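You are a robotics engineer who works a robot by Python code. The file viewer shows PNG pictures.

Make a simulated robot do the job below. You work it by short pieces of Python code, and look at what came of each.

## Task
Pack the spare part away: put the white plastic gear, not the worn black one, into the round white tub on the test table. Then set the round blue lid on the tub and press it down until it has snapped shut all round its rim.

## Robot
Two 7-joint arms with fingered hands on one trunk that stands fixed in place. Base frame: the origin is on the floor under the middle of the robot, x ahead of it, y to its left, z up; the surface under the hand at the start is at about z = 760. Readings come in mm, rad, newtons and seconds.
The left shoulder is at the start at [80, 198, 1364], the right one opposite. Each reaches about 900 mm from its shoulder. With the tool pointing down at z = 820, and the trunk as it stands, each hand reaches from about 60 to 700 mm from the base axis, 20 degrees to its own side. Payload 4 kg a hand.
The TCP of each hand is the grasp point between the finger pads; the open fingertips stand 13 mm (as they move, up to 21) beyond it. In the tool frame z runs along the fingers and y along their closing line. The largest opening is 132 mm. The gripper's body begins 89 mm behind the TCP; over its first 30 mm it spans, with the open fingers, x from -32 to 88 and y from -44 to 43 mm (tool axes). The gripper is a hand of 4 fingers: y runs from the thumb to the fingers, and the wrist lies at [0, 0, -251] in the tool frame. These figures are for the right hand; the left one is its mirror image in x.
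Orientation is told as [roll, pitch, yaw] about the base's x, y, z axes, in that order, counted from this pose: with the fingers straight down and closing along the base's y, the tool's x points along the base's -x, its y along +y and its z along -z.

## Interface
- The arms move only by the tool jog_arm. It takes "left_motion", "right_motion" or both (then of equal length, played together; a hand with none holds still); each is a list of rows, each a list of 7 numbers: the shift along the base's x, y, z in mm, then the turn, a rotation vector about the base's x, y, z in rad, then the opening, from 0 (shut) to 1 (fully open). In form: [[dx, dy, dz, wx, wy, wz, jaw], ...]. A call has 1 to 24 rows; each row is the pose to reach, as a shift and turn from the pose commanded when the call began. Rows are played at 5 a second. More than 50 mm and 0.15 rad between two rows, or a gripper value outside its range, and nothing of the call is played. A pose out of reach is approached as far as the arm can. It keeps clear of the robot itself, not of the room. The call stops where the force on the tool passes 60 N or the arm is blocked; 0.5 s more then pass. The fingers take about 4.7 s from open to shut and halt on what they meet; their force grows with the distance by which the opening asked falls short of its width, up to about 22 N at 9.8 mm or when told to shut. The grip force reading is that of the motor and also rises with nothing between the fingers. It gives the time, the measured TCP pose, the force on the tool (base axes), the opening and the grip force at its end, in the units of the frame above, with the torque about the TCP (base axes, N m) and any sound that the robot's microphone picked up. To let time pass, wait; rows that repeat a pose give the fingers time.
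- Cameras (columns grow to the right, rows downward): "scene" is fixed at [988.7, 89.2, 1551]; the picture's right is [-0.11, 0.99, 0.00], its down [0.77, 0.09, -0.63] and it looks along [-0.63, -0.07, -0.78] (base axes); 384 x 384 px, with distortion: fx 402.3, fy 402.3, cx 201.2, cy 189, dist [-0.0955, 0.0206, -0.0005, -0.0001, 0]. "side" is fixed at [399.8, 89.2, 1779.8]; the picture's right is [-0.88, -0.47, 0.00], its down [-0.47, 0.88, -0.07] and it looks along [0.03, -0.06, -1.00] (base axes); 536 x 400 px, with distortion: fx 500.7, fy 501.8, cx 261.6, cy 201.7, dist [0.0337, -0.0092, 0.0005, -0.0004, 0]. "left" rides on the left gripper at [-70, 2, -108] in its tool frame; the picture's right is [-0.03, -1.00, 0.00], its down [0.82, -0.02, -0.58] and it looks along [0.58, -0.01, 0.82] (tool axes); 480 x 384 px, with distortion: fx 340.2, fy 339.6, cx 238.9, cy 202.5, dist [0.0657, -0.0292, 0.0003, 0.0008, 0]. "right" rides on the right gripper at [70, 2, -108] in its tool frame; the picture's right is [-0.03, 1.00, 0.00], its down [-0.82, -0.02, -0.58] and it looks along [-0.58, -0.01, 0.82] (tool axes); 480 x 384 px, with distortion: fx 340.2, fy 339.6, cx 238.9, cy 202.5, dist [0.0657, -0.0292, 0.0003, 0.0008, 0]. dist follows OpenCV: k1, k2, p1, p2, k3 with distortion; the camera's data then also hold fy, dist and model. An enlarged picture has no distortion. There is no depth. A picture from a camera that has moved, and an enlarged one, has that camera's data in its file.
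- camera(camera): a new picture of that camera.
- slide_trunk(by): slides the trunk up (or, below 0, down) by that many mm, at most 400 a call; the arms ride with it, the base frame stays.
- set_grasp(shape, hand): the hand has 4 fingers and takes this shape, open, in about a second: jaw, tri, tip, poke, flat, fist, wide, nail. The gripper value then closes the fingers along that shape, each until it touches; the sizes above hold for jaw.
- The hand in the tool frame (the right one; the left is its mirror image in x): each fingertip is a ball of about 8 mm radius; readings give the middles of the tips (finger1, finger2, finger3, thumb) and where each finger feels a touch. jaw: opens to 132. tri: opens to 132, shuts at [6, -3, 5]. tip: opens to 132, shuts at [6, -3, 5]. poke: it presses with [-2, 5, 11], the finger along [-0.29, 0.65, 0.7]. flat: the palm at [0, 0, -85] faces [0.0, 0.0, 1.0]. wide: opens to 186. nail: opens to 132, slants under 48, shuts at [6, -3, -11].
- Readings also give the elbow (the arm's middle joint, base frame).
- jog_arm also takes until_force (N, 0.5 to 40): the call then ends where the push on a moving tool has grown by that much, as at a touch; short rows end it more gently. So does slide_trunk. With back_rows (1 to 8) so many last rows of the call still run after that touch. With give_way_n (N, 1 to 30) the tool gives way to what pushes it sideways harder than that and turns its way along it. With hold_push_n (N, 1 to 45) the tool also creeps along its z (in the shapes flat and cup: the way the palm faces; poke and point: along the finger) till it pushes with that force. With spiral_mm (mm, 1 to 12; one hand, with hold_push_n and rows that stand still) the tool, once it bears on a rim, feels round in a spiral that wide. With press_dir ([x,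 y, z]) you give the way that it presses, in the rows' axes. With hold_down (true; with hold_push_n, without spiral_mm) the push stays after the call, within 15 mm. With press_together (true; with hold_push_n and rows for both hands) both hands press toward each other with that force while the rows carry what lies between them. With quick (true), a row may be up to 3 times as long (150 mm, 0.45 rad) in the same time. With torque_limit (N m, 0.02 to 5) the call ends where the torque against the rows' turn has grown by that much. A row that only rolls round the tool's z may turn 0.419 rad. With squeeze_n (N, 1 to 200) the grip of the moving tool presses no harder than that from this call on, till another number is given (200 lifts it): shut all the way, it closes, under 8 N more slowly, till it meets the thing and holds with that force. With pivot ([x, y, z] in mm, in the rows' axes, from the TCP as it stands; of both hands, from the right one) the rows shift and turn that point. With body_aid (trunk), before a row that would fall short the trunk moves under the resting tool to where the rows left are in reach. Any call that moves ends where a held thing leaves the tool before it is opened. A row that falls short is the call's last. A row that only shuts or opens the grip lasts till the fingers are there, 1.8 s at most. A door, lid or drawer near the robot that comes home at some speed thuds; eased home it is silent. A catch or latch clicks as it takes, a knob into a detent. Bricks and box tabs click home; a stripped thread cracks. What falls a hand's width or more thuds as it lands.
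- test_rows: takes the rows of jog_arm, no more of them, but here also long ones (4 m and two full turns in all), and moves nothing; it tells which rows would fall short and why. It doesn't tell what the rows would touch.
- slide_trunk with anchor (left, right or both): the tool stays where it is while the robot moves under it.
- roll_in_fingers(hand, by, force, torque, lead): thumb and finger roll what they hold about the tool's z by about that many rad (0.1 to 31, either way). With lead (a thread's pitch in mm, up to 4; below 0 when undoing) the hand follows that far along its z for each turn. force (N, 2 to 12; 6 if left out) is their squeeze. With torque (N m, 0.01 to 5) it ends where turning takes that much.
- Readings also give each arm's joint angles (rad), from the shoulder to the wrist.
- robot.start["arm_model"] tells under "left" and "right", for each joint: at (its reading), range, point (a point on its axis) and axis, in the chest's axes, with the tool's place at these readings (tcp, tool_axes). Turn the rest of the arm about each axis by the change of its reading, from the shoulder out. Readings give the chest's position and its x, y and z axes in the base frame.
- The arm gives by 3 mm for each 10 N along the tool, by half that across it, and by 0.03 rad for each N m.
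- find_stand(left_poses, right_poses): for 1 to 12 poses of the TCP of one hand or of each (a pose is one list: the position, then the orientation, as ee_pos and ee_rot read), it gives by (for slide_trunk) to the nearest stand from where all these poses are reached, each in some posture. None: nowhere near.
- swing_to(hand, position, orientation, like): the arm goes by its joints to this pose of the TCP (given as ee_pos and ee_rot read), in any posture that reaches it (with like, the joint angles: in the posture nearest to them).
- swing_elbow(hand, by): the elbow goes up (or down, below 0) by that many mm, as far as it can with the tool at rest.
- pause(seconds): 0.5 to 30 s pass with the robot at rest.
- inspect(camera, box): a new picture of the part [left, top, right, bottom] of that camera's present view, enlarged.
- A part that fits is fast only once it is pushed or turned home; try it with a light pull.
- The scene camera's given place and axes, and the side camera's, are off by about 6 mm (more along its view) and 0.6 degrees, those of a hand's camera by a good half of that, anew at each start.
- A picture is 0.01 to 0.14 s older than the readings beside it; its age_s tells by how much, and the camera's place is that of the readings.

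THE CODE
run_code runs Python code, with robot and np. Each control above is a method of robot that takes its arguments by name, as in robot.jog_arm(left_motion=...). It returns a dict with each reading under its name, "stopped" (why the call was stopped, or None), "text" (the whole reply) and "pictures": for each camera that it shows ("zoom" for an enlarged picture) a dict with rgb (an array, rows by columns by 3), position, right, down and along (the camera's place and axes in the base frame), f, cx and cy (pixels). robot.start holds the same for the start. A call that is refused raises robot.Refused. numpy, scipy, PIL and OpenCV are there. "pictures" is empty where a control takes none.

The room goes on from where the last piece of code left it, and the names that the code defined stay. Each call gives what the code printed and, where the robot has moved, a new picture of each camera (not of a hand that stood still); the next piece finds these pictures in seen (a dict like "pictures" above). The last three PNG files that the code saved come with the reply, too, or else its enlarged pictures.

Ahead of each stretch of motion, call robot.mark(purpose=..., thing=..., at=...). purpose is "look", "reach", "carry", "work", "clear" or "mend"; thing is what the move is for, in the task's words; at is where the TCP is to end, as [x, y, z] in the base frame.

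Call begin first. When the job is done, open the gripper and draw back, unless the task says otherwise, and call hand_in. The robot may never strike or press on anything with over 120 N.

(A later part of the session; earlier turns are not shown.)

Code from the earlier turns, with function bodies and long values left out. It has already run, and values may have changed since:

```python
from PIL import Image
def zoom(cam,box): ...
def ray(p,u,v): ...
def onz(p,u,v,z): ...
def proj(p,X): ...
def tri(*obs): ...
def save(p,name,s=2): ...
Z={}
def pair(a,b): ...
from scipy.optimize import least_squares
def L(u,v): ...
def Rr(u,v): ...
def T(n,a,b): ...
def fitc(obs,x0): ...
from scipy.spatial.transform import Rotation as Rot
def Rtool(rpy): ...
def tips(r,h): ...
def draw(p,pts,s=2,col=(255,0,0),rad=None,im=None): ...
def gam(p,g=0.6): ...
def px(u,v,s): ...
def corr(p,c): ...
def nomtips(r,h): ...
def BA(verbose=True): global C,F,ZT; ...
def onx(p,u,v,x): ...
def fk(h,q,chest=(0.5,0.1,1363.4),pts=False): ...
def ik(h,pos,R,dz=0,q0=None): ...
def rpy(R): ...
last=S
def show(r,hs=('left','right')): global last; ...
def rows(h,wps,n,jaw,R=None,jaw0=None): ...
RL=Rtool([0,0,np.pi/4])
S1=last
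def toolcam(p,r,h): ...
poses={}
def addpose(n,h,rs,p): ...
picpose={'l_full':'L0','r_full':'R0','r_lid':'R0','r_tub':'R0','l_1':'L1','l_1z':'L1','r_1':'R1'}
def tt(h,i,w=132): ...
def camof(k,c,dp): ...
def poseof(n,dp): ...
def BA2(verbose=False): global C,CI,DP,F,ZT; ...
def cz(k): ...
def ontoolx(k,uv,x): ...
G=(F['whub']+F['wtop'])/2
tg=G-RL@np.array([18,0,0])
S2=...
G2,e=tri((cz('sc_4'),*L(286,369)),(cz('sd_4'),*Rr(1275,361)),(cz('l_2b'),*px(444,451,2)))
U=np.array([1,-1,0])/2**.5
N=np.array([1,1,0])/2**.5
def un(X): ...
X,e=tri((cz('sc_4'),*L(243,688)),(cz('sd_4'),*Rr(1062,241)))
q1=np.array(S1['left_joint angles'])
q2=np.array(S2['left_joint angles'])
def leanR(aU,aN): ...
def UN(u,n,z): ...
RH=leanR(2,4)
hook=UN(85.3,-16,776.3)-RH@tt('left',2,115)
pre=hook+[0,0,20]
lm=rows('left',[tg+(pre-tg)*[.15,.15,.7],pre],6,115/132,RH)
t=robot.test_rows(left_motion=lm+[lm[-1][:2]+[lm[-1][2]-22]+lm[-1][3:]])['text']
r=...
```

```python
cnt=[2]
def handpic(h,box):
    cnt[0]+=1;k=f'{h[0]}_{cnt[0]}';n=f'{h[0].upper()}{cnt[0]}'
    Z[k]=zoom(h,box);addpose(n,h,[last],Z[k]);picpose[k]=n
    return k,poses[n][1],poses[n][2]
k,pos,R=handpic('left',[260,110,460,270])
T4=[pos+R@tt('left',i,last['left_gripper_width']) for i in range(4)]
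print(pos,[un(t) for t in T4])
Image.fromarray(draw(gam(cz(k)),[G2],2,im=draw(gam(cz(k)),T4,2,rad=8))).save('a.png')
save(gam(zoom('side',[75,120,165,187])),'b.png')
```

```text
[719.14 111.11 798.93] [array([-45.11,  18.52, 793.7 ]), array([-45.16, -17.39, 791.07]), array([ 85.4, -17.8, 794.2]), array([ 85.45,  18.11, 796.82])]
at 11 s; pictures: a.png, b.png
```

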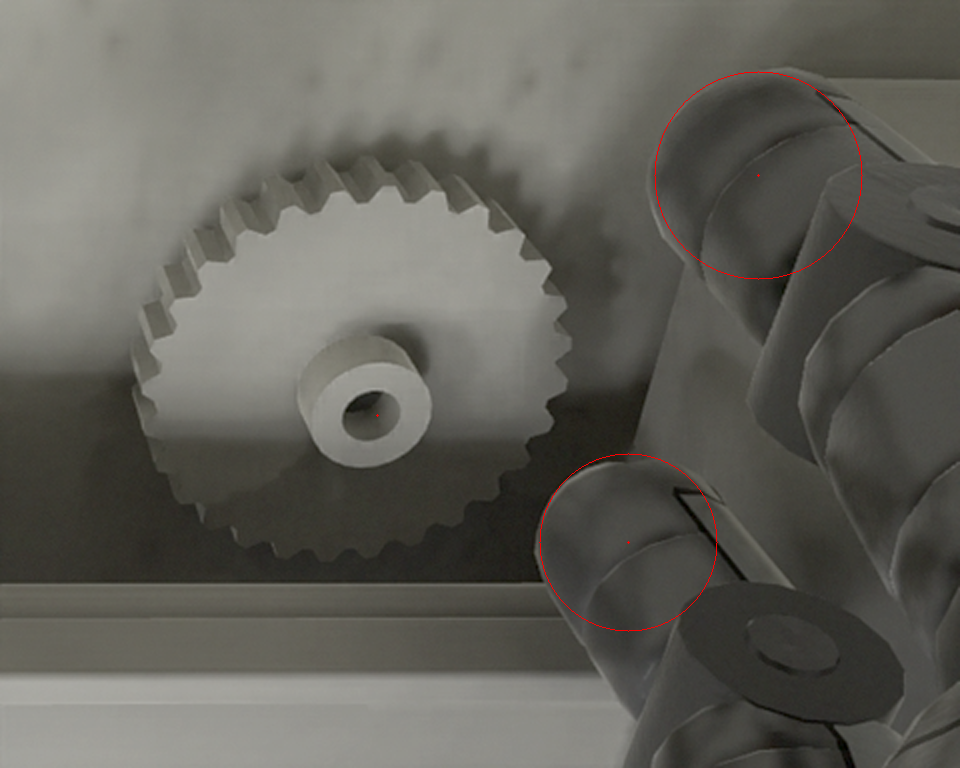

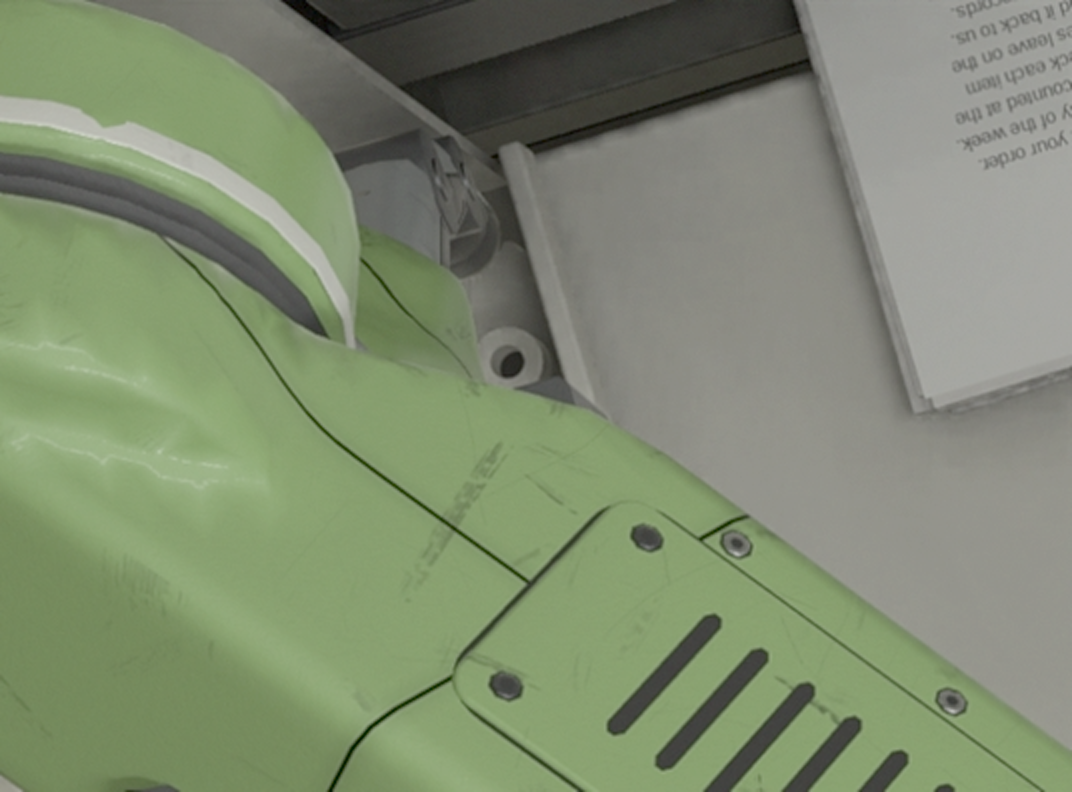

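```python
Hh=un(onz(cz(k),*px(371,415,2),774.2));print('hub',Hh,'tray',un(onz(cz(k),*px(400,674,2),797.3)))
f3=un(T4[2]);d=(Hh[0]+17.5-f3[0])*U+(Hh[1]-.5-f3[1])*N+[0,0,776.6-f3[2]];print(d)
if np.linalg.norm(d[:2])<3:
    lm=[[float(d[0]*a),float(d[1]*a),float(d[2]*b),0,0,0,115/132] for a,b in ((.5,.22),(1,.48),(1,.72),(1,.9),(1,1))]
    r=show(robot.jog_arm(left_motion=lm,until_force=3),('left',))
    k,pos,R=handpic('left',[260,130,460,290])
    T4=[pos+R@tt('left',i,last['left_gripper_width']) for i in range(4)]
    print(pos,[un(t) for t in T4])
    Image.fromarray(draw(gam(cz(k)),[G2],2,rad=6,im=draw(gam(cz(k)),T4,2,rad=8))).save('a.png')
```

```text
hub [ 67.35 -16.34 774.2 ] tray [ 66.1  -30.36 797.3 ]
[  0.28   1.07 -17.6 ]
t 12.0 stopped None
   left_ee_pos: [718.1, 115.3, 782.0]
   left_ee_rot: [-0.024, -0.073, 0.784]
   left_force: [0.1, 0.5, 0.6]
   left_torque: [0.0, 0.02, -0.01]
   left_gripper_width: 115.1
   left_grip_force: 0.1
   left_shape: jaw
   left_fingertips: [[-18.2, 66.1, 4.6], [17.5, 65.9, 5.0], [18.3, -66.1, 4.9], [-17.9, -65.1, 4.9]]
   left_joint angles: [-0.147, 1.138, -0.045, 0.611, 2.435, 2.005, -1.311]
   left_elbow: [395.5, 151.1, 1034.3]
   left joints allow a turn about the tool's z of: [1.745, -4.189]
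   trunk travel left (down, up): [-553.0, 287.0]
   chest position: [3.9, 0.3, 1146.9]
[718.59 114.26 781.58] [array([-47.98,  20.36, 776.34]), array([-48.03, -15.55, 773.71]), array([ 83.04, -15.96, 776.85]), array([ 83.09,  19.94, 779.48])]
at 12 s; pictures: scene, left, side, a.png
```

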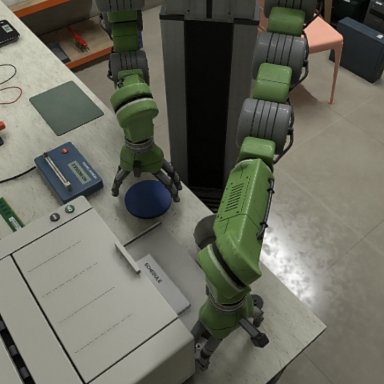

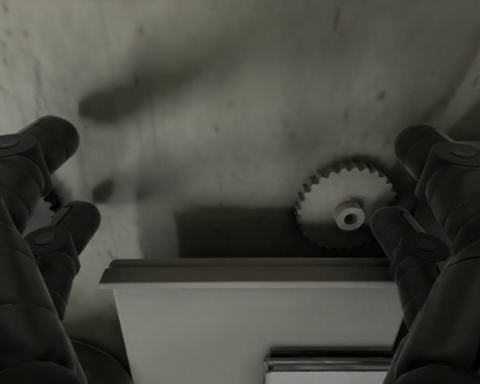

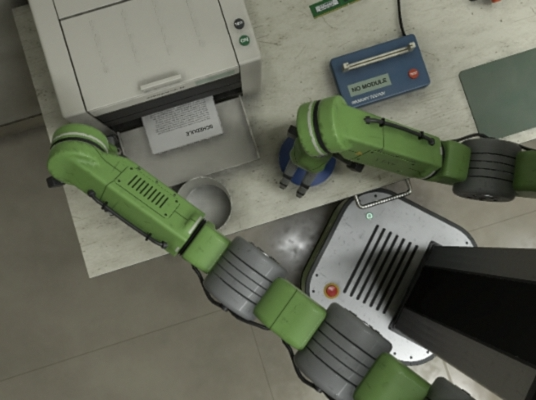

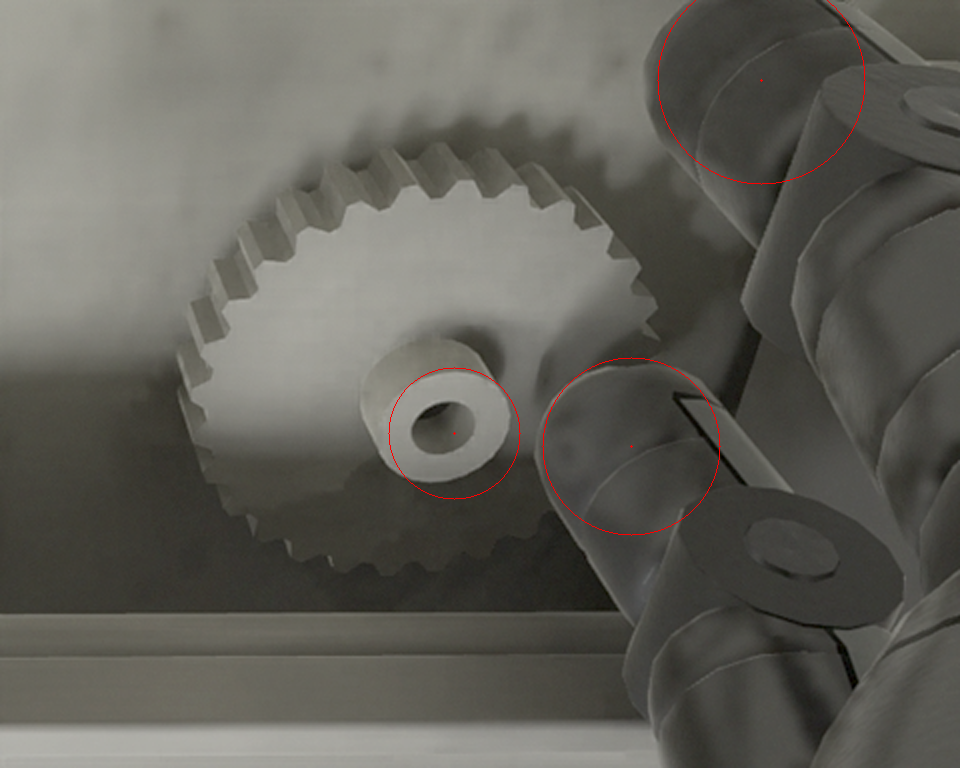

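```python
p0,Rc=pos,R
f0=un(T4[2]);n=17;lm=[]
rv=Rot.from_matrix(leanR(0,3)@Rc.T).as_rotvec()
for i in range(1,n+1):
    t=i/n;w=115+(26-115)*t;Ri=Rot.from_rotvec(rv*t).as_matrix()@Rc
    tip=UN(f0[0]-(115-w)/2-8*t*t,f0[1]+2*t,f0[2]+.5*t)
    lm.append([float(a) for a in (*(tip-Ri@tt('left',2,w)-p0),*(rv*t),w/132)])
print(lm[-1])
robot.mark(purpose='mend',thing='white plastic gear',at=[float(a) for a in p0+lm[-1][:3]])
r=show(robot.jog_arm(left_motion=lm,until_force=5,squeeze_n=10),('left',))
k,pos,R=handpic('left',[170,130,370,290])
T4=[pos+R@tt('left',i,last['left_gripper_width']) for i in range(4)]
print(pos,[un(t) for t in T4])
Image.fromarray(draw(gam(cz(k)),T4,2,rad=8)).save('a.png')
```

```text
[-4.210146017399325, 6.924952641561234, 1.7059737560094845, 0.00236551076693813, 0.03152996962805098, 0.002901407299991191, 0.19696969696969696]
t 15.9 stopped None
   left_ee_pos: [714.6, 120.4, 784.7]
   left_ee_rot: [-0.006, -0.046, 0.782]
   left_force: [0.0, -1.1, 0.4]
   left_torque: [0.02, 0.0, -0.02]
   left_gripper_width: 29.5
   left_grip_force: 4.2
   left_shape: jaw
   left_fingertips: [[-17.9, 19.0, 3.9], [18.5, 19.4, 4.4], [18.1, -19.6, 4.5], [-17.3, -21.1, 3.8]]
   left_joint angles: [-0.134, 1.169, -0.054, 0.569, 2.435, 2.021, -1.33]
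   left_elbow: [399.4, 154.4, 1042.8]
   left joints allow a turn about the tool's z of: [1.745, -4.189]
   trunk travel left (down, up): [-553.0, 287.0]
   chest position: [3.9, 0.3, 1146.9]
[714.89 120.57 784.45] [array([-12.33,  21.98, 780.15]), array([-12.45, -13.98, 778.5 ]), array([ 33.04, -14.15, 778.77]), array([ 33.17,  21.81, 780.42])]
at 16 s; pictures: scene, left, side, a.png
```

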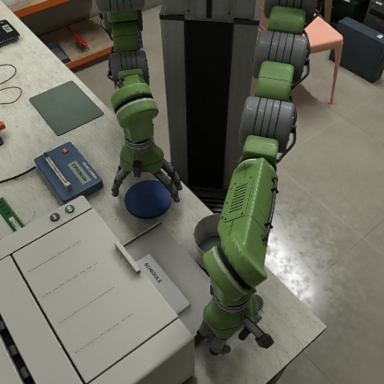

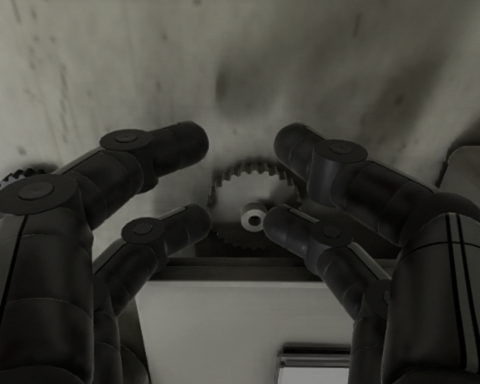

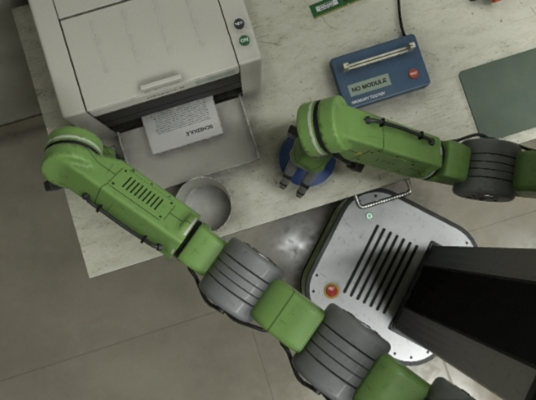

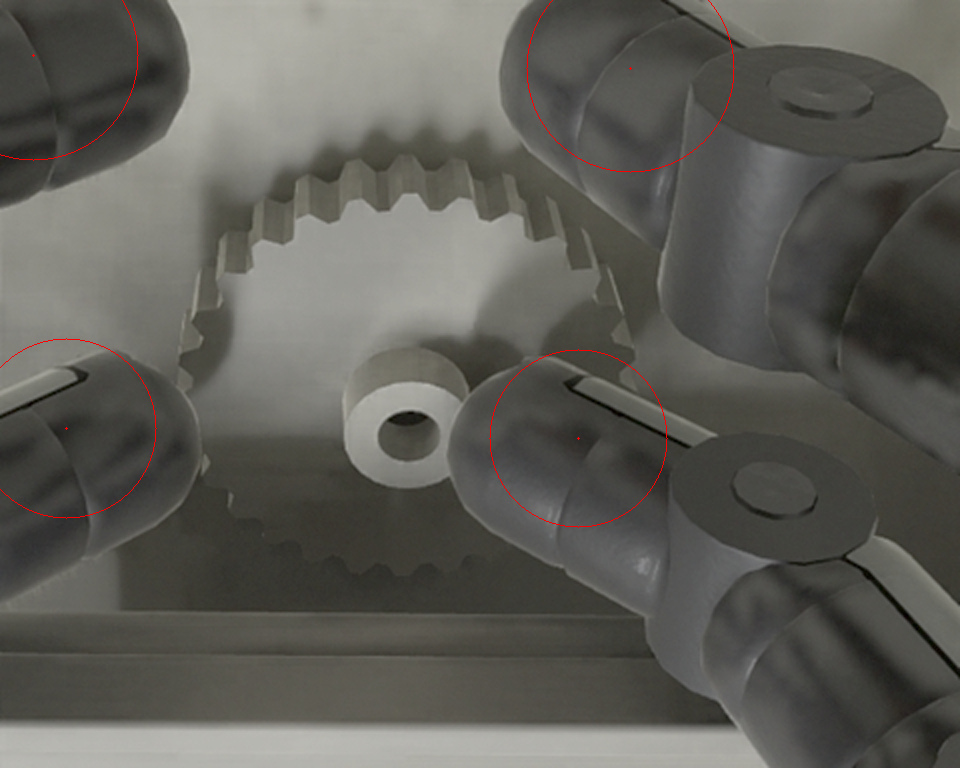

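```python
c=cz(k)
Hb=onz(c,*px(408.5,436,2),774.2);print(un(Hb),R.T@(Hb-pos))
pts=[px(*a,2) for a in [(411,193),(404,577),(331,568),(476,563),(352,199),(466,198),(221,273),(592,270)]]
for z in (764,766.8,769):
    Q=np.array([onz(c,*p,z) for p in pts])
    s=least_squares(lambda x:np.hypot(*(Q[:,:2]-x[:2]).T)-x[2],[*Q[:,:2].mean(0),22]);print(z,s.x,s.fun.std(),R.T@(np.r_[s.x[:2],z]-pos))
for uv,y in (((109,442),19.5),((541,452),-19.5)):
    print(ontoolx(k,px(*uv,2),18))
print('tray',un(onz(c,*px(400,723,2),797.3)))
print(fk('left',last['left_joint angles'],np.array(last['chest position']))[0])
```

```text
[ 18.33 -17.45 774.2 ] [21.55 -8.02  9.32]
764 [703.68  97.91  22.7 ] 0.09740690484363333 [24.84 -8.07 19.38]
766.8 [704.88  99.41  22.22] 0.09536065880878565 [22.8  -7.87 16.67]
769 [705.83 100.58  21.85] 0.09375289406710878 [21.21 -7.71 14.54]
[18.   18.73  3.18]
[ 18.   -19.26   2.87]
tray [ 17.11 -30.85 797.3 ]
[716.11 120.84 787.91]
at 16 s; pictures: none, as the robot has not moved
```

```python
d=-3*N+6*U+[0,0,-2.4]
robot.mark(purpose='reach',thing='white plastic gear',at=[float(a) for a in pos+d])
lm=[[float(a) for a in (*(d*t),0,0,0,w/132)] for t,w in ((.4,26),(.8,26),(1,22))]
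r=show(robot.jog_arm(left_motion=lm,until_force=3),('left',))
k,pos,R=handpic('left',[170,130,370,290]);c=cz(k)
T4=tips(last,'left');print(pos,[un(t) for t in T4])
save(gam(c),'a.png')
```

```text
t 17.1 stopped None
   left_ee_pos: [716.6, 115.2, 782.9]
   left_ee_rot: [-0.006, -0.046, 0.782]
   left_force: [-0.1, -0.1, 1.3]
   left_torque: [0.01, 0.01, -0.01]
   left_gripper_width: 20.2
   left_grip_force: 0.1
   left_shape: jaw
   left_fingertips: [[-17.9, 10.7, 2.2], [17.8, 12.5, 3.1], [18.6, -12.7, 3.5], [-17.3, -13.7, 2.7]]
   left_joint angles: [-0.143, 1.204, -0.08, 0.534, 2.456, 1.981, -1.299]
   left_elbow: [399.1, 150.5, 1045.0]
   left joints allow a turn about the tool's z of: [1.745, -4.189]
   trunk travel left (down, up): [-553.0, 287.0]
   chest position: [3.9, 0.3, 1146.9]
[716.79 115.27 782.2 ] [array([  4.71,  19.12, 781.46]), array([  2.79, -16.5 , 778.91]), array([ 27.99, -17.37, 778.62]), array([ 29.11,  18.45, 781.08])]
at 17 s; pictures: scene, left, side, a.png
```

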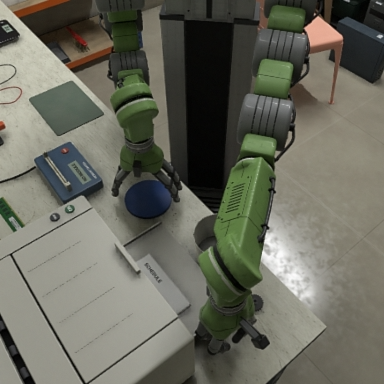

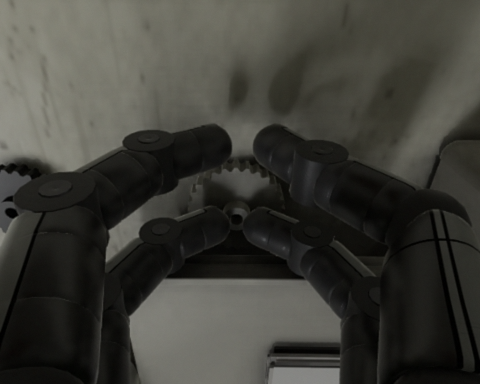

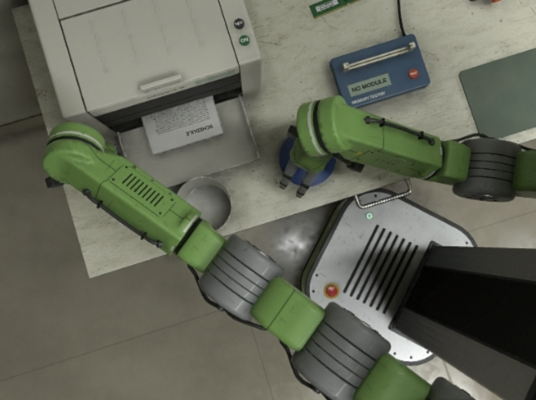

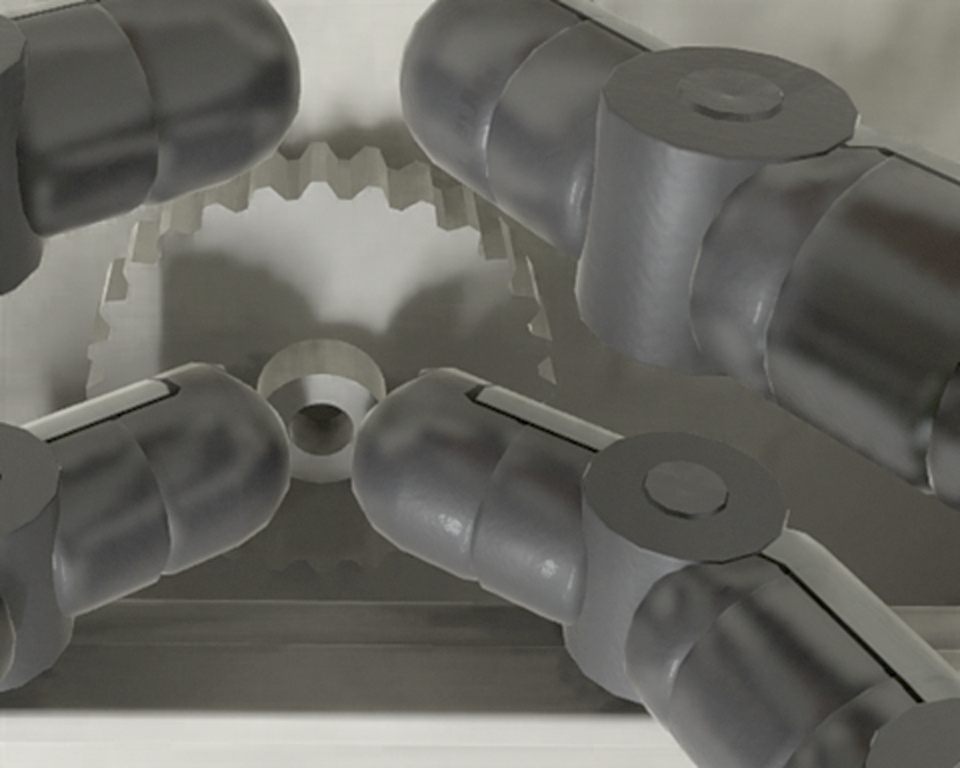

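```python
print(r['text'])
pts=[px(*a,2) for a in [(317,181),(260,186),(372,192),(318,573),(280,567),(357,571),(421,208),(208,205)]]
for z in (762,764,766.8,769):
    Q=np.array([onz(c,*p,z) for p in pts])
    s=least_squares(lambda x:np.hypot(*(Q[:,:2]-x[:2]).T)-x[2],[*Q[:,:2].mean(0),22]);print(z,s.x,s.fun.std(),R.T@(np.r_[s.x[:2],z]-pos))
for z in (772,774): print(R.T@(onz(c,*px(321,429,2),z)-pos))
for uv in ((198,456),(445,462)): print(ontoolx(k,px(*uv,2),18))
Z['sc_5']=zoom('scene',[190,305,250,365])
Image.fromarray(draw(gam(cz('sc_5')),T4,3,rad=8)).save('a.png')
save(gam(zoom('left',[170,130,370,290])),'b.png')
```

```text
time_s: 17.1
left_ee_pos: [716.6, 115.2, 782.9]
left_ee_rot: [-0.006, -0.046, 0.782]
left_force: [-0.1, -0.1, 1.3]
left_torque: [0.01, 0.01, -0.01]
left_gripper_width: 20.2
left_grip_force: 0.1
left_shape: jaw
left_fingertips: [[-17.9, 10.7, 2.2], [17.8, 12.5, 3.1], [18.6, -12.7, 3.5], [-17.3, -13.7, 2.7]]
left_joint angles: [-0.143, 1.204, -0.08, 0.534, 2.456, 1.981, -1.299]
left_elbow: [399.1, 150.5, 1045.0]
right_ee_pos: [395.4, -98.3, 801.9]
right_ee_rot: [0.0, 0.001, 0.0]
right_force: [0.1, 0.2, -0.3]
right_torque: [0.0, -0.01, 0.0]
right_gripper_width: 131.8
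right_grip_force: 0.0
right_shape: jaw
right_fingertips: [[18.6, 74.0, 5.1], [-18.1, 73.5, 5.0], [-18.3, -74.5, 5.8], [17.7, -74.2, 5.5]]
right_joint angles: [-0.307, -0.721, 1.611, 1.173, 1.843, 2.864, 0.578]
right_elbow: [119.7, -187.1, 940.4]
left joints allow a turn about the tool's z of: [1.745, -4.189]
trunk travel left (down, up): [-553.0, 287.0]
chest position: [3.9, 0.3, 1146.9]
chest axes: [[1.0, 0.0, -0.0027], [0.0, 1.0, 0.0001], [0.0027, -0.0001, 1.0]]
762 [699.82  99.48  22.87] 0.2565618384324143 [24.07  0.87 19.11]
764 [700.76 100.45  22.53] 0.25270485763557227 [22.63  0.88 17.18]
766.8 [702.09 101.8   22.05] 0.2473050845200106 [20.61  0.89 14.47]
769 [703.13 102.87  21.67] 0.24306240564348708 [19.02  0.9  12.34]
[20.87  0.08  9.25]
[19.36  0.1   7.32]
[18.   10.81  1.45]
[ 18.   -10.7    1.23]
at 17 s; pictures: a.png, b.png
```

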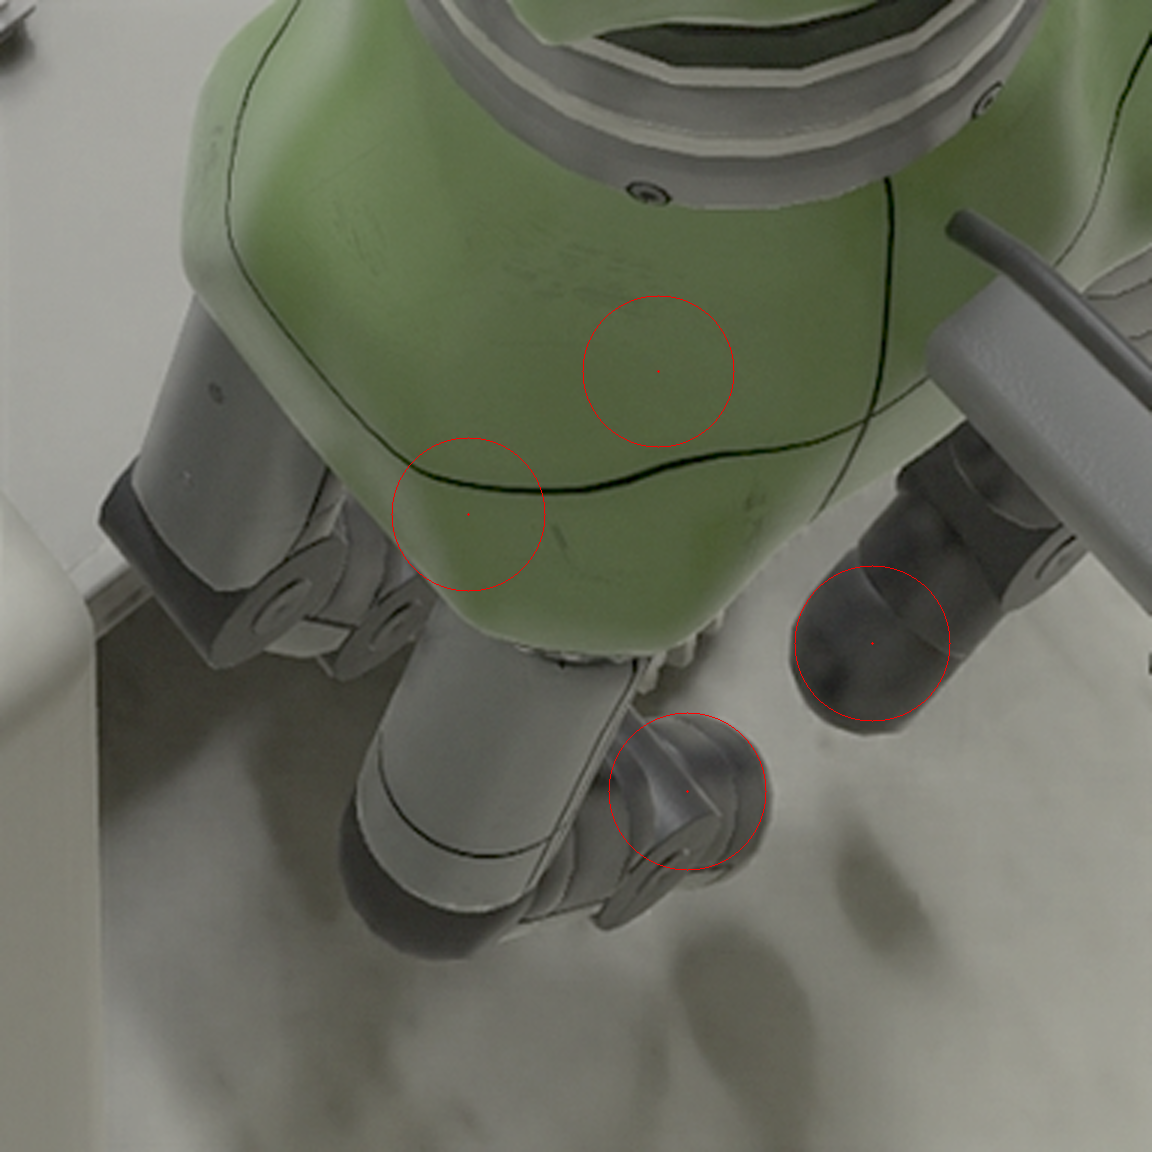

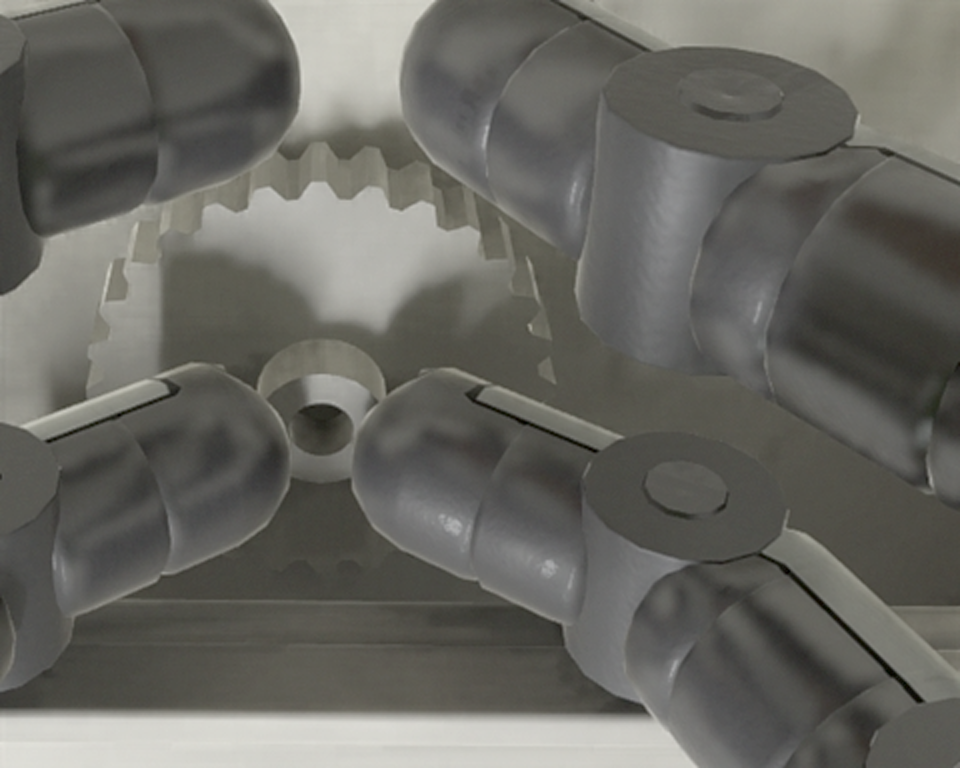

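```python
d=-1.3*N
robot.mark(purpose='mend',thing='white plastic gear',at=[float(a) for a in pos+d+[0,0,-2.5]])
lm=[[float(d[0]*t),float(d[1]*t),z,0,0,0,27/132] for t,z in ((0,0.3),(.5,0),(1,-1),(1,-2),(1,-2.8))]
r=show(robot.jog_arm(left_motion=lm,until_force=2.5),('left',))
k,pos,R=handpic('left',[170,130,370,290]);c=cz(k)
T4=tips(last,'left');print(pos,[un(t) for t in T4])
save(gam(c),'a.png')
```

```text
t 18.6 stopped stopped in row 4 (left hand): the force on the tool changed by as much as was asked; the commanded pose now lies on the row's line, as far along as the tool got
   left_ee_pos: [717.3, 112.6, 783.6]
   left_ee_rot: [-0.004, -0.047, 0.783]
   left_force: [-0.4, -0.6, 1.9]
   left_torque: [-0.01, 0.02, -0.03]
   left_gripper_width: 27.6
   left_grip_force: 0.0
   left_shape: jaw
   left_fingertips: [[-17.6, 20.0, 5.0], [17.5, 23.0, 5.0], [18.4, -22.2, 4.8], [-18.5, -21.3, 5.3]]
   left_touch: [-, [23.2, 21.9, 14.9], -, -]
   left_joint angles: [-0.145, 1.206, -0.08, 0.531, 2.454, 1.984, -1.299]
   left_elbow: [399.4, 149.6, 1048.0]
   left joints allow a turn about the tool's z of: [1.745, -4.189]
   trunk travel left (down, up): [-556.0, 284.0]
   chest position: [3.8, 0.2, 1146.9]
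   stopped in row 4 (left hand): the force on the tool changed by as much as was asked; the commanded pose now lies on the row's line, as far along as the tool got
[717.03 112.77 783.07] [array([ -2.27,  17.62, 779.35]), array([ -5.35, -17.43, 777.69]), array([ 39.84, -18.46, 778.03]), array([ 39.03,  18.43, 779.26])]
at 19 s; pictures: scene, left, side, a.png
```

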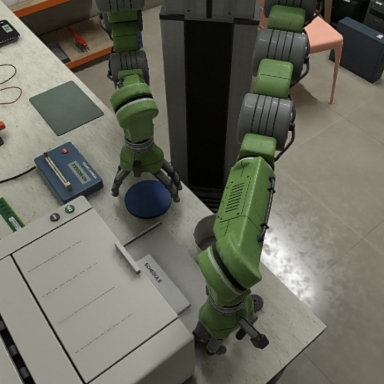

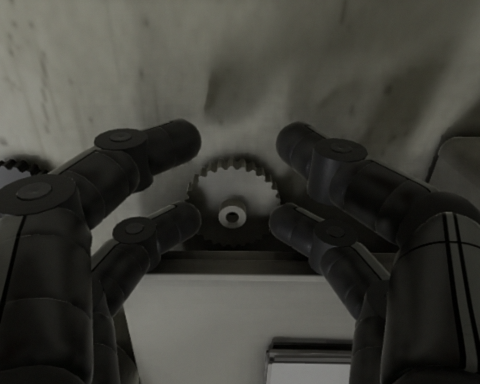

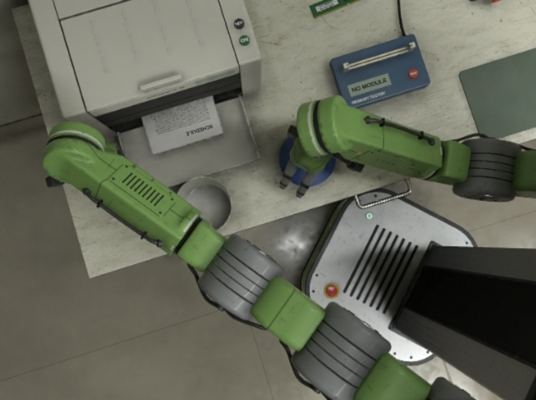

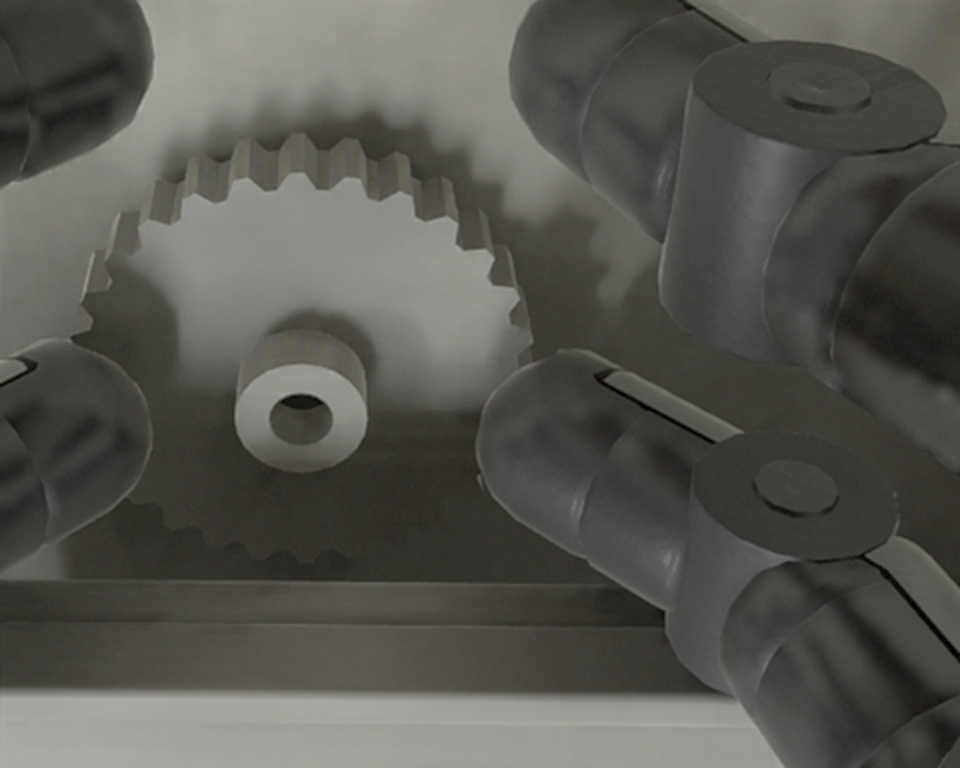

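```python
robot.mark(purpose='reach',thing='white plastic gear',at=[float(a) for a in pos+[0,0,-1]])
d=-1.3*U
lm=[[float(d[0]*t),float(d[1]*t),z,0,0,0,w/132] for t,z,w in ((.5,0.4,22),(1,0.3,17),(1,-.2,12),(1,-.7,0),(1,-.9,0),(1,-.9,0))]
r=show(robot.jog_arm(left_motion=lm,squeeze_n=6),('left',))
k,pos,R=handpic('left',[170,130,370,290]);c=cz(k)
T4=tips(last,'left');print(pos,[un(t) for t in T4])
save(gam(c),'a.png')
```

```text
t 25.5 stopped None
   left_ee_pos: [716.7, 113.7, 782.8]
   left_ee_rot: [-0.006, -0.047, 0.782]
   left_force: [-0.5, -0.1, 2.9]
   left_torque: [-0.09, 0.06, -0.02]
   left_gripper_width: 8.5
   left_grip_force: 5.2
   left_shape: jaw
   left_fingertips: [[-18.4, 4.3, 3.7], [17.6, 11.2, 4.1], [17.4, -9.8, 4.1], [-18.0, -9.0, 3.9]]
   left_touch: [-, [17.5, 6.6, 8.0], [17.8, -5.3, 8.7], -]
   left_joint angles: [-0.143, 1.201, -0.079, 0.536, 2.456, 1.984, -1.3]
   left_elbow: [399.9, 149.5, 1046.4]
   left joints allow a turn about the tool's z of: [1.745, -4.189]
   trunk travel left (down, up): [-556.0, 284.0]
   chest position: [2.2, -0.3, 1146.4]
[715.83 113.66 782.72] [array([ 12.25,  18.67, 779.94]), array([  5.23, -17.24, 777.81]), array([ 26.23, -17.12, 777.95]), array([ 25.55,  18.24, 779.8 ])]
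at 26 s; pictures: scene, left, side, a.png
```

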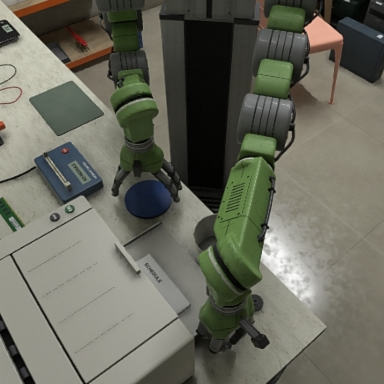

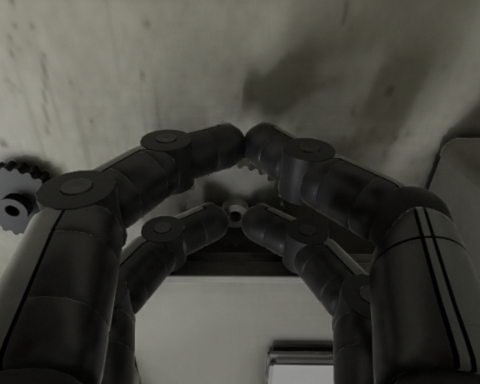

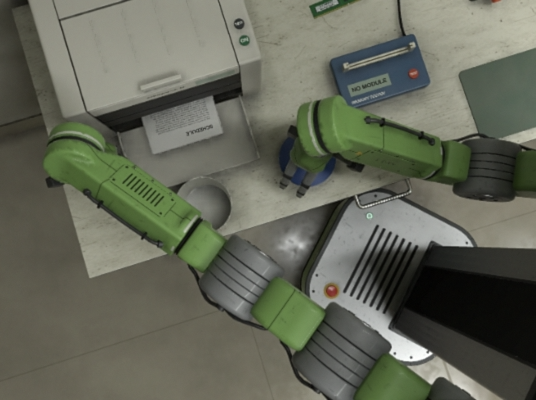

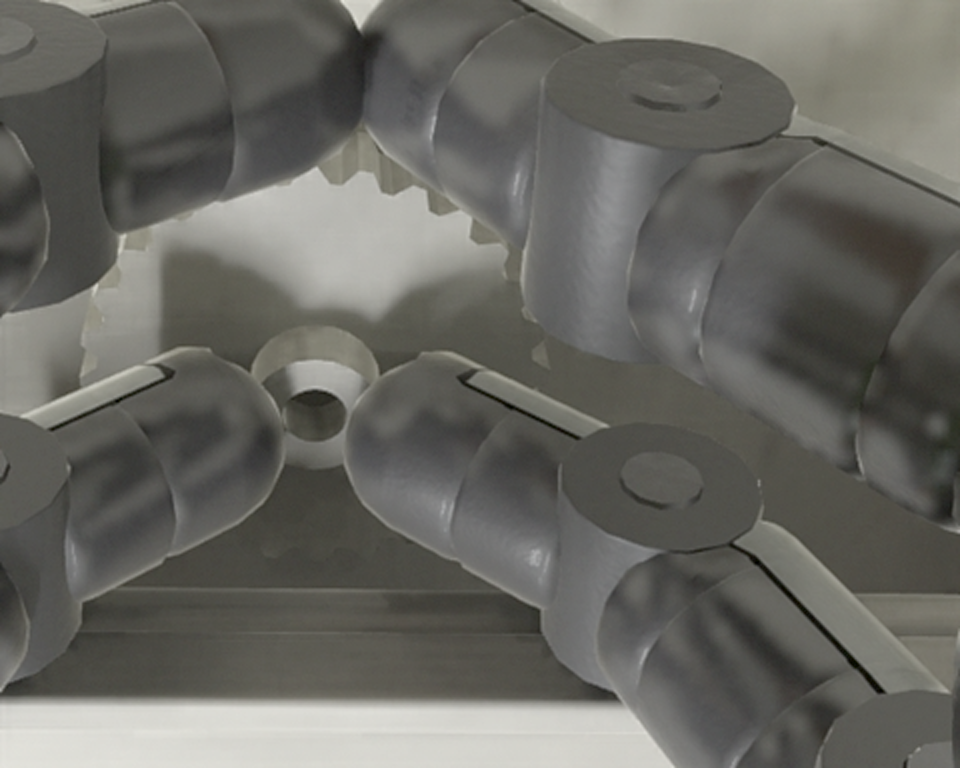

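```python
d=22*N-25*U
robot.mark(purpose='carry',thing='white plastic gear',at=[float(a) for a in pos+d+[0,0,14]])
lm=[]
for i in range(1,8):
    t=i/7;u=t*t*(3-2*t);lm.append([float(d[0]*u),float(d[1]*u),0.2*u,0,0,0,0])
for z in (2,6,14): lm.append([float(d[0]),float(d[1]),z,0,0,0,0])
r=show(robot.jog_arm(left_motion=lm),('left',))
k,pos,R=handpic('left',[150,100,390,292]);c=cz(k)
T4=tips(last,'left');print(pos,[un(t) for t in T4])
save(gam(c),'a.png')
```

```text
t 29.8 stopped None
   left_ee_pos: [712.6, 146.5, 795.8]
   left_ee_rot: [-0.006, -0.048, 0.784]
   left_force: [-0.2, -0.6, -0.2]
   left_torque: [-0.02, 0.02, 0.0]
   left_gripper_width: 5.3
   left_grip_force: 4.1
   left_shape: jaw
   left_fingertips: [[-18.4, 4.3, 3.7], [17.7, 8.1, 3.1], [17.7, -7.6, 3.8], [-18.2, -10.3, 3.5]]
   left_touch: [-, [18.3, 5.9, 12.6], [17.8, -4.4, 11.5], -]
   left_joint angles: [-0.093, 1.098, 0.021, 0.634, 2.379, 2.122, -1.431]
   left_elbow: [396.5, 168.8, 1030.8]
   left joints allow a turn about the tool's z of: [1.571, -4.363]
   trunk travel left (down, up): [-556.0, 284.0]
   chest position: [2.5, -0.1, 1146.4]
[712.96 146.76 795.19] [array([-13.88,  38.96, 792.96]), array([-17.73,   2.88, 791.81]), array([ -2.03,   2.89, 791.2 ]), array([  0.72,  38.73, 793.24])]
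at 31 s; pictures: scene, left, side, a.png
```

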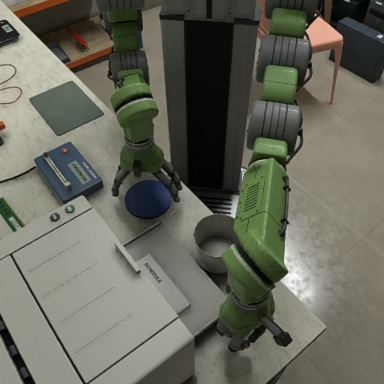

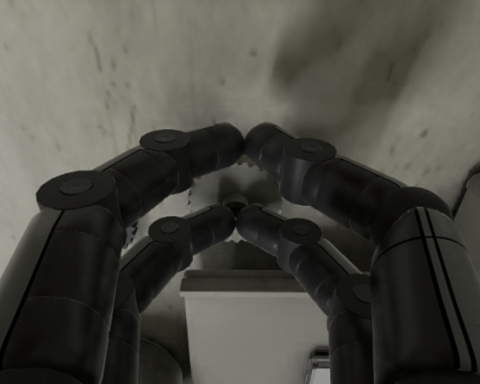

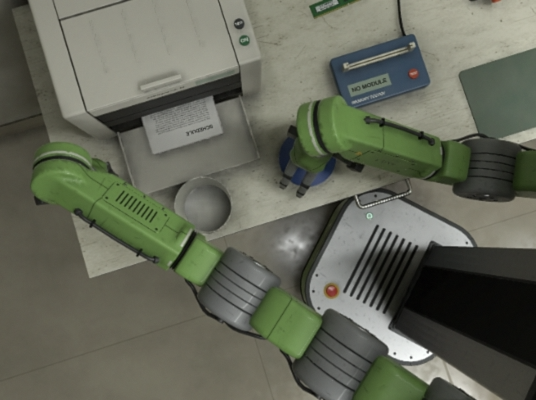

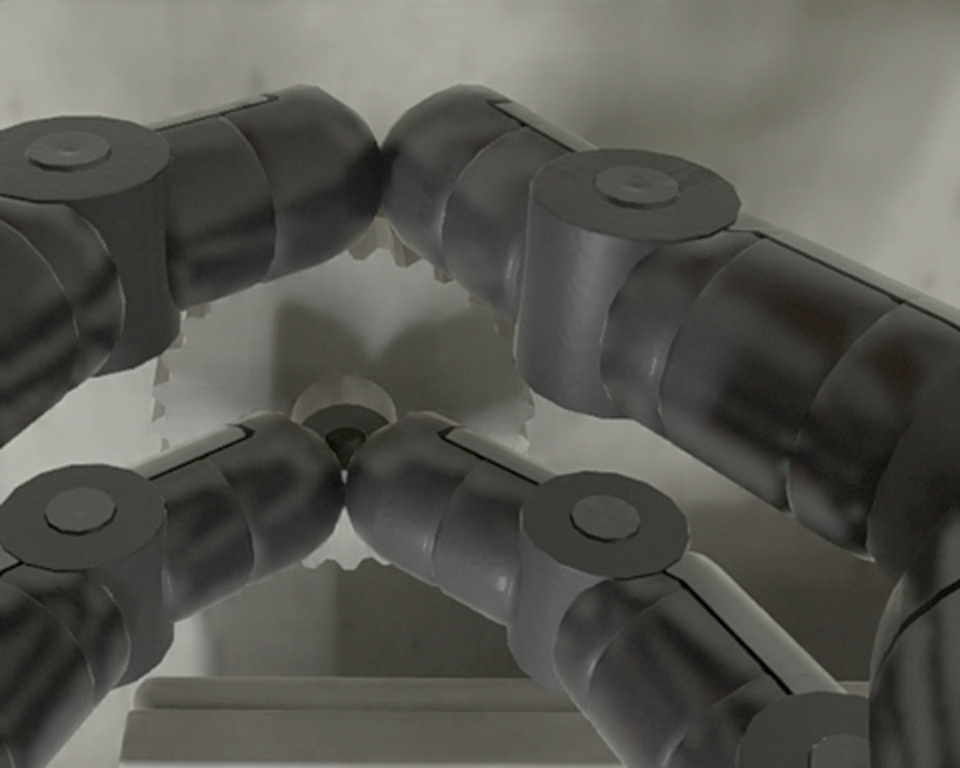

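```python
pts=[px(*a,2) for a in [(349,570),(312,568),(386,565),(160,412),(163,372),(533,400),(530,440),(379,251),(419,257),(165,448)]]
for z in (766.8,772,776,780):
    Q=np.array([onz(c,*p,z) for p in pts])
    s=least_squares(lambda x:np.hypot(*(Q[:,:2]-x[:2]).T)-x[2],[*Q[:,:2].mean(0),22]);print(z,s.x,s.fun.std(),R.T@(np.r_[s.x[:2],z]-pos))
save(gam(zoom('left',[150,100,390,292])),'a.png')
save(gam(zoom('left',[195,175,275,239])),'b.png')
save(gam(zoom('scene',[200,300,264,364])),'c.png')
```

```text
766.8 [695.46 129.27  23.27] 0.29409652316169294 [26.08  0.14 27.17]
772 [697.78 131.7   22.42] 0.28327775022316276 [22.47  0.19 22.14]
776 [699.57 133.56  21.76] 0.27495561719352307 [19.7   0.23 18.26]
780 [701.36 135.43  21.1 ] 0.2666334841638846 [16.92  0.26 14.39]
at 31 s; pictures: a.png, b.png, c.png
```

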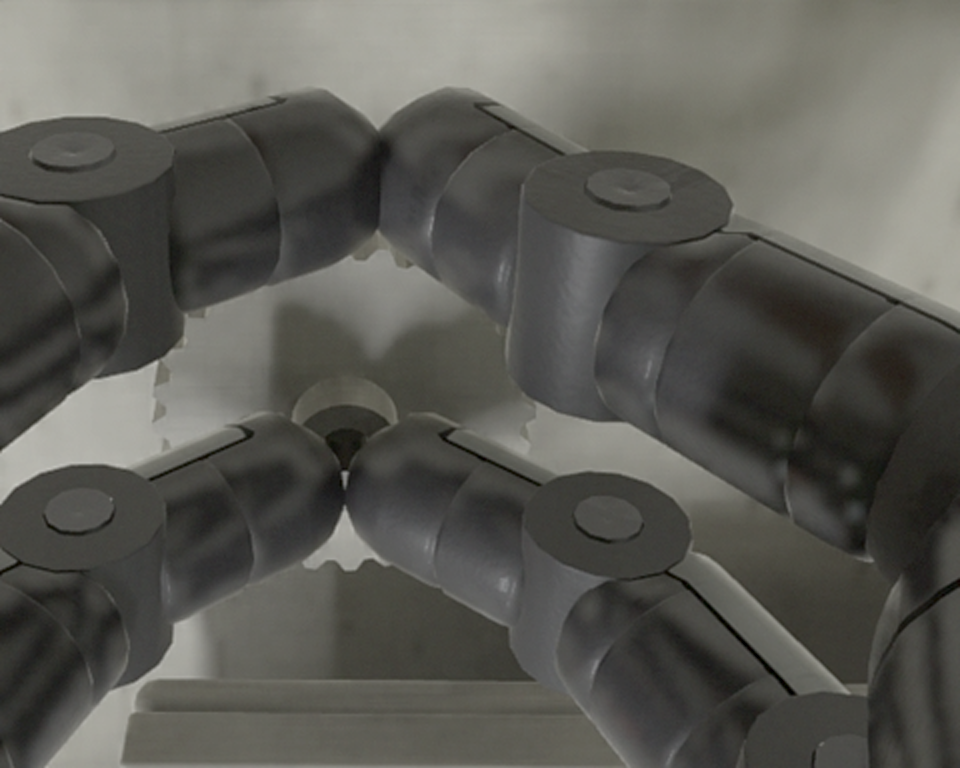

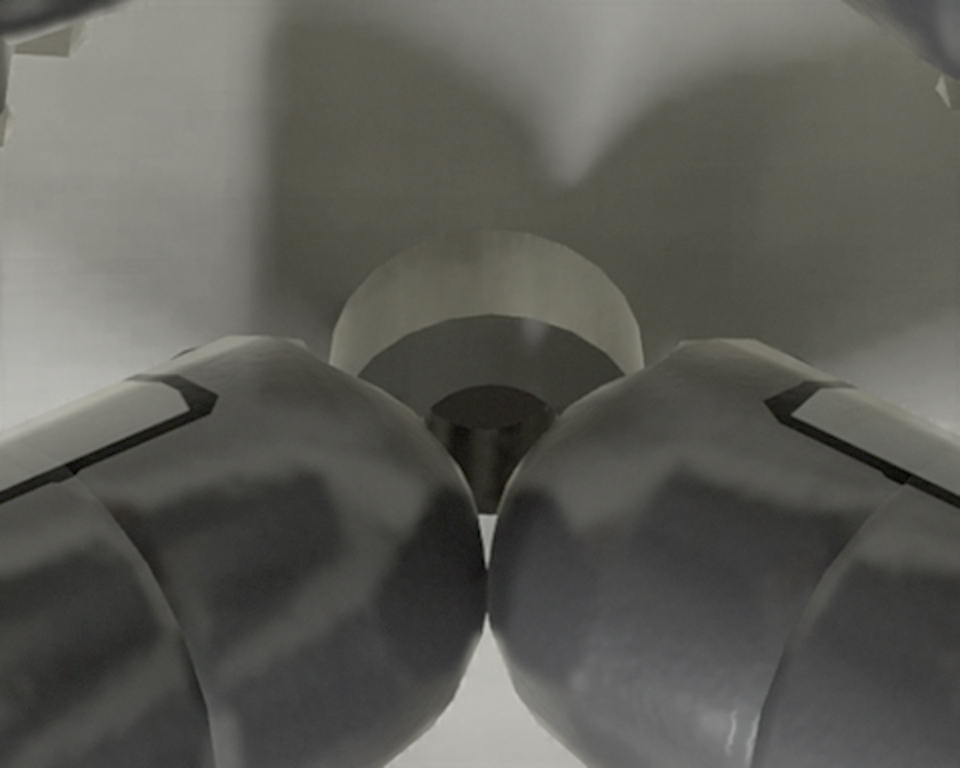

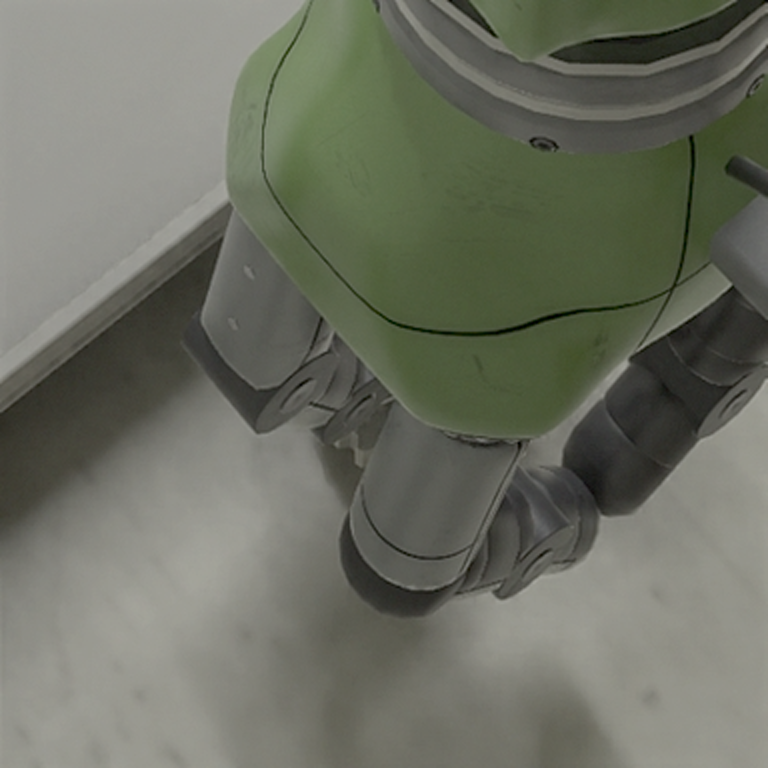

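```python
ref=zoom('left',[195,175,275,239])
TUB=np.r_[CI['rim'][:2],0]
last['left_ee_pos']=pos
tg=np.array([706,146,835.])
lm=rows('left',[tg],6,0,RL)
robot.mark(purpose='carry',thing='white plastic gear',at=[float(TUB[0]),float(TUB[1]),828])
r=show(robot.jog_arm(left_motion=lm),('left',))
save(pair(gam(ref),gam(zoom('left',[195,175,275,239]))),'a.png')
```

```text
t 33.2 stopped None
   left_ee_pos: [706.5, 146.1, 834.3]
   left_ee_rot: [0.003, 0.003, 0.787]
   left_force: [-0.3, -0.4, 0.4]
   left_torque: [0.0, -0.02, 0.02]
   left_gripper_width: 7.7
   left_grip_force: 5.9
   left_shape: jaw
   left_fingertips: [[-18.4, 4.3, 3.7], [17.7, 8.1, 3.1], [18.1, -7.8, 5.0], [-17.8, -9.0, 2.6]]
   left_touch: [-, [19.2, 6.1, 12.7], [19.0, -6.6, 13.4], -]
   left_joint angles: [-0.082, 1.126, 0.089, 0.599, 2.311, 2.286, -1.531]
   left_elbow: [401.3, 169.8, 1049.7]
   left joints allow a turn about the tool's z of: [1.571, -4.538]
   trunk travel left (down, up): [-556.0, 284.0]
   chest position: [2.6, -0.0, 1146.4]
at 34 s; pictures: scene, left, side, a.png
```

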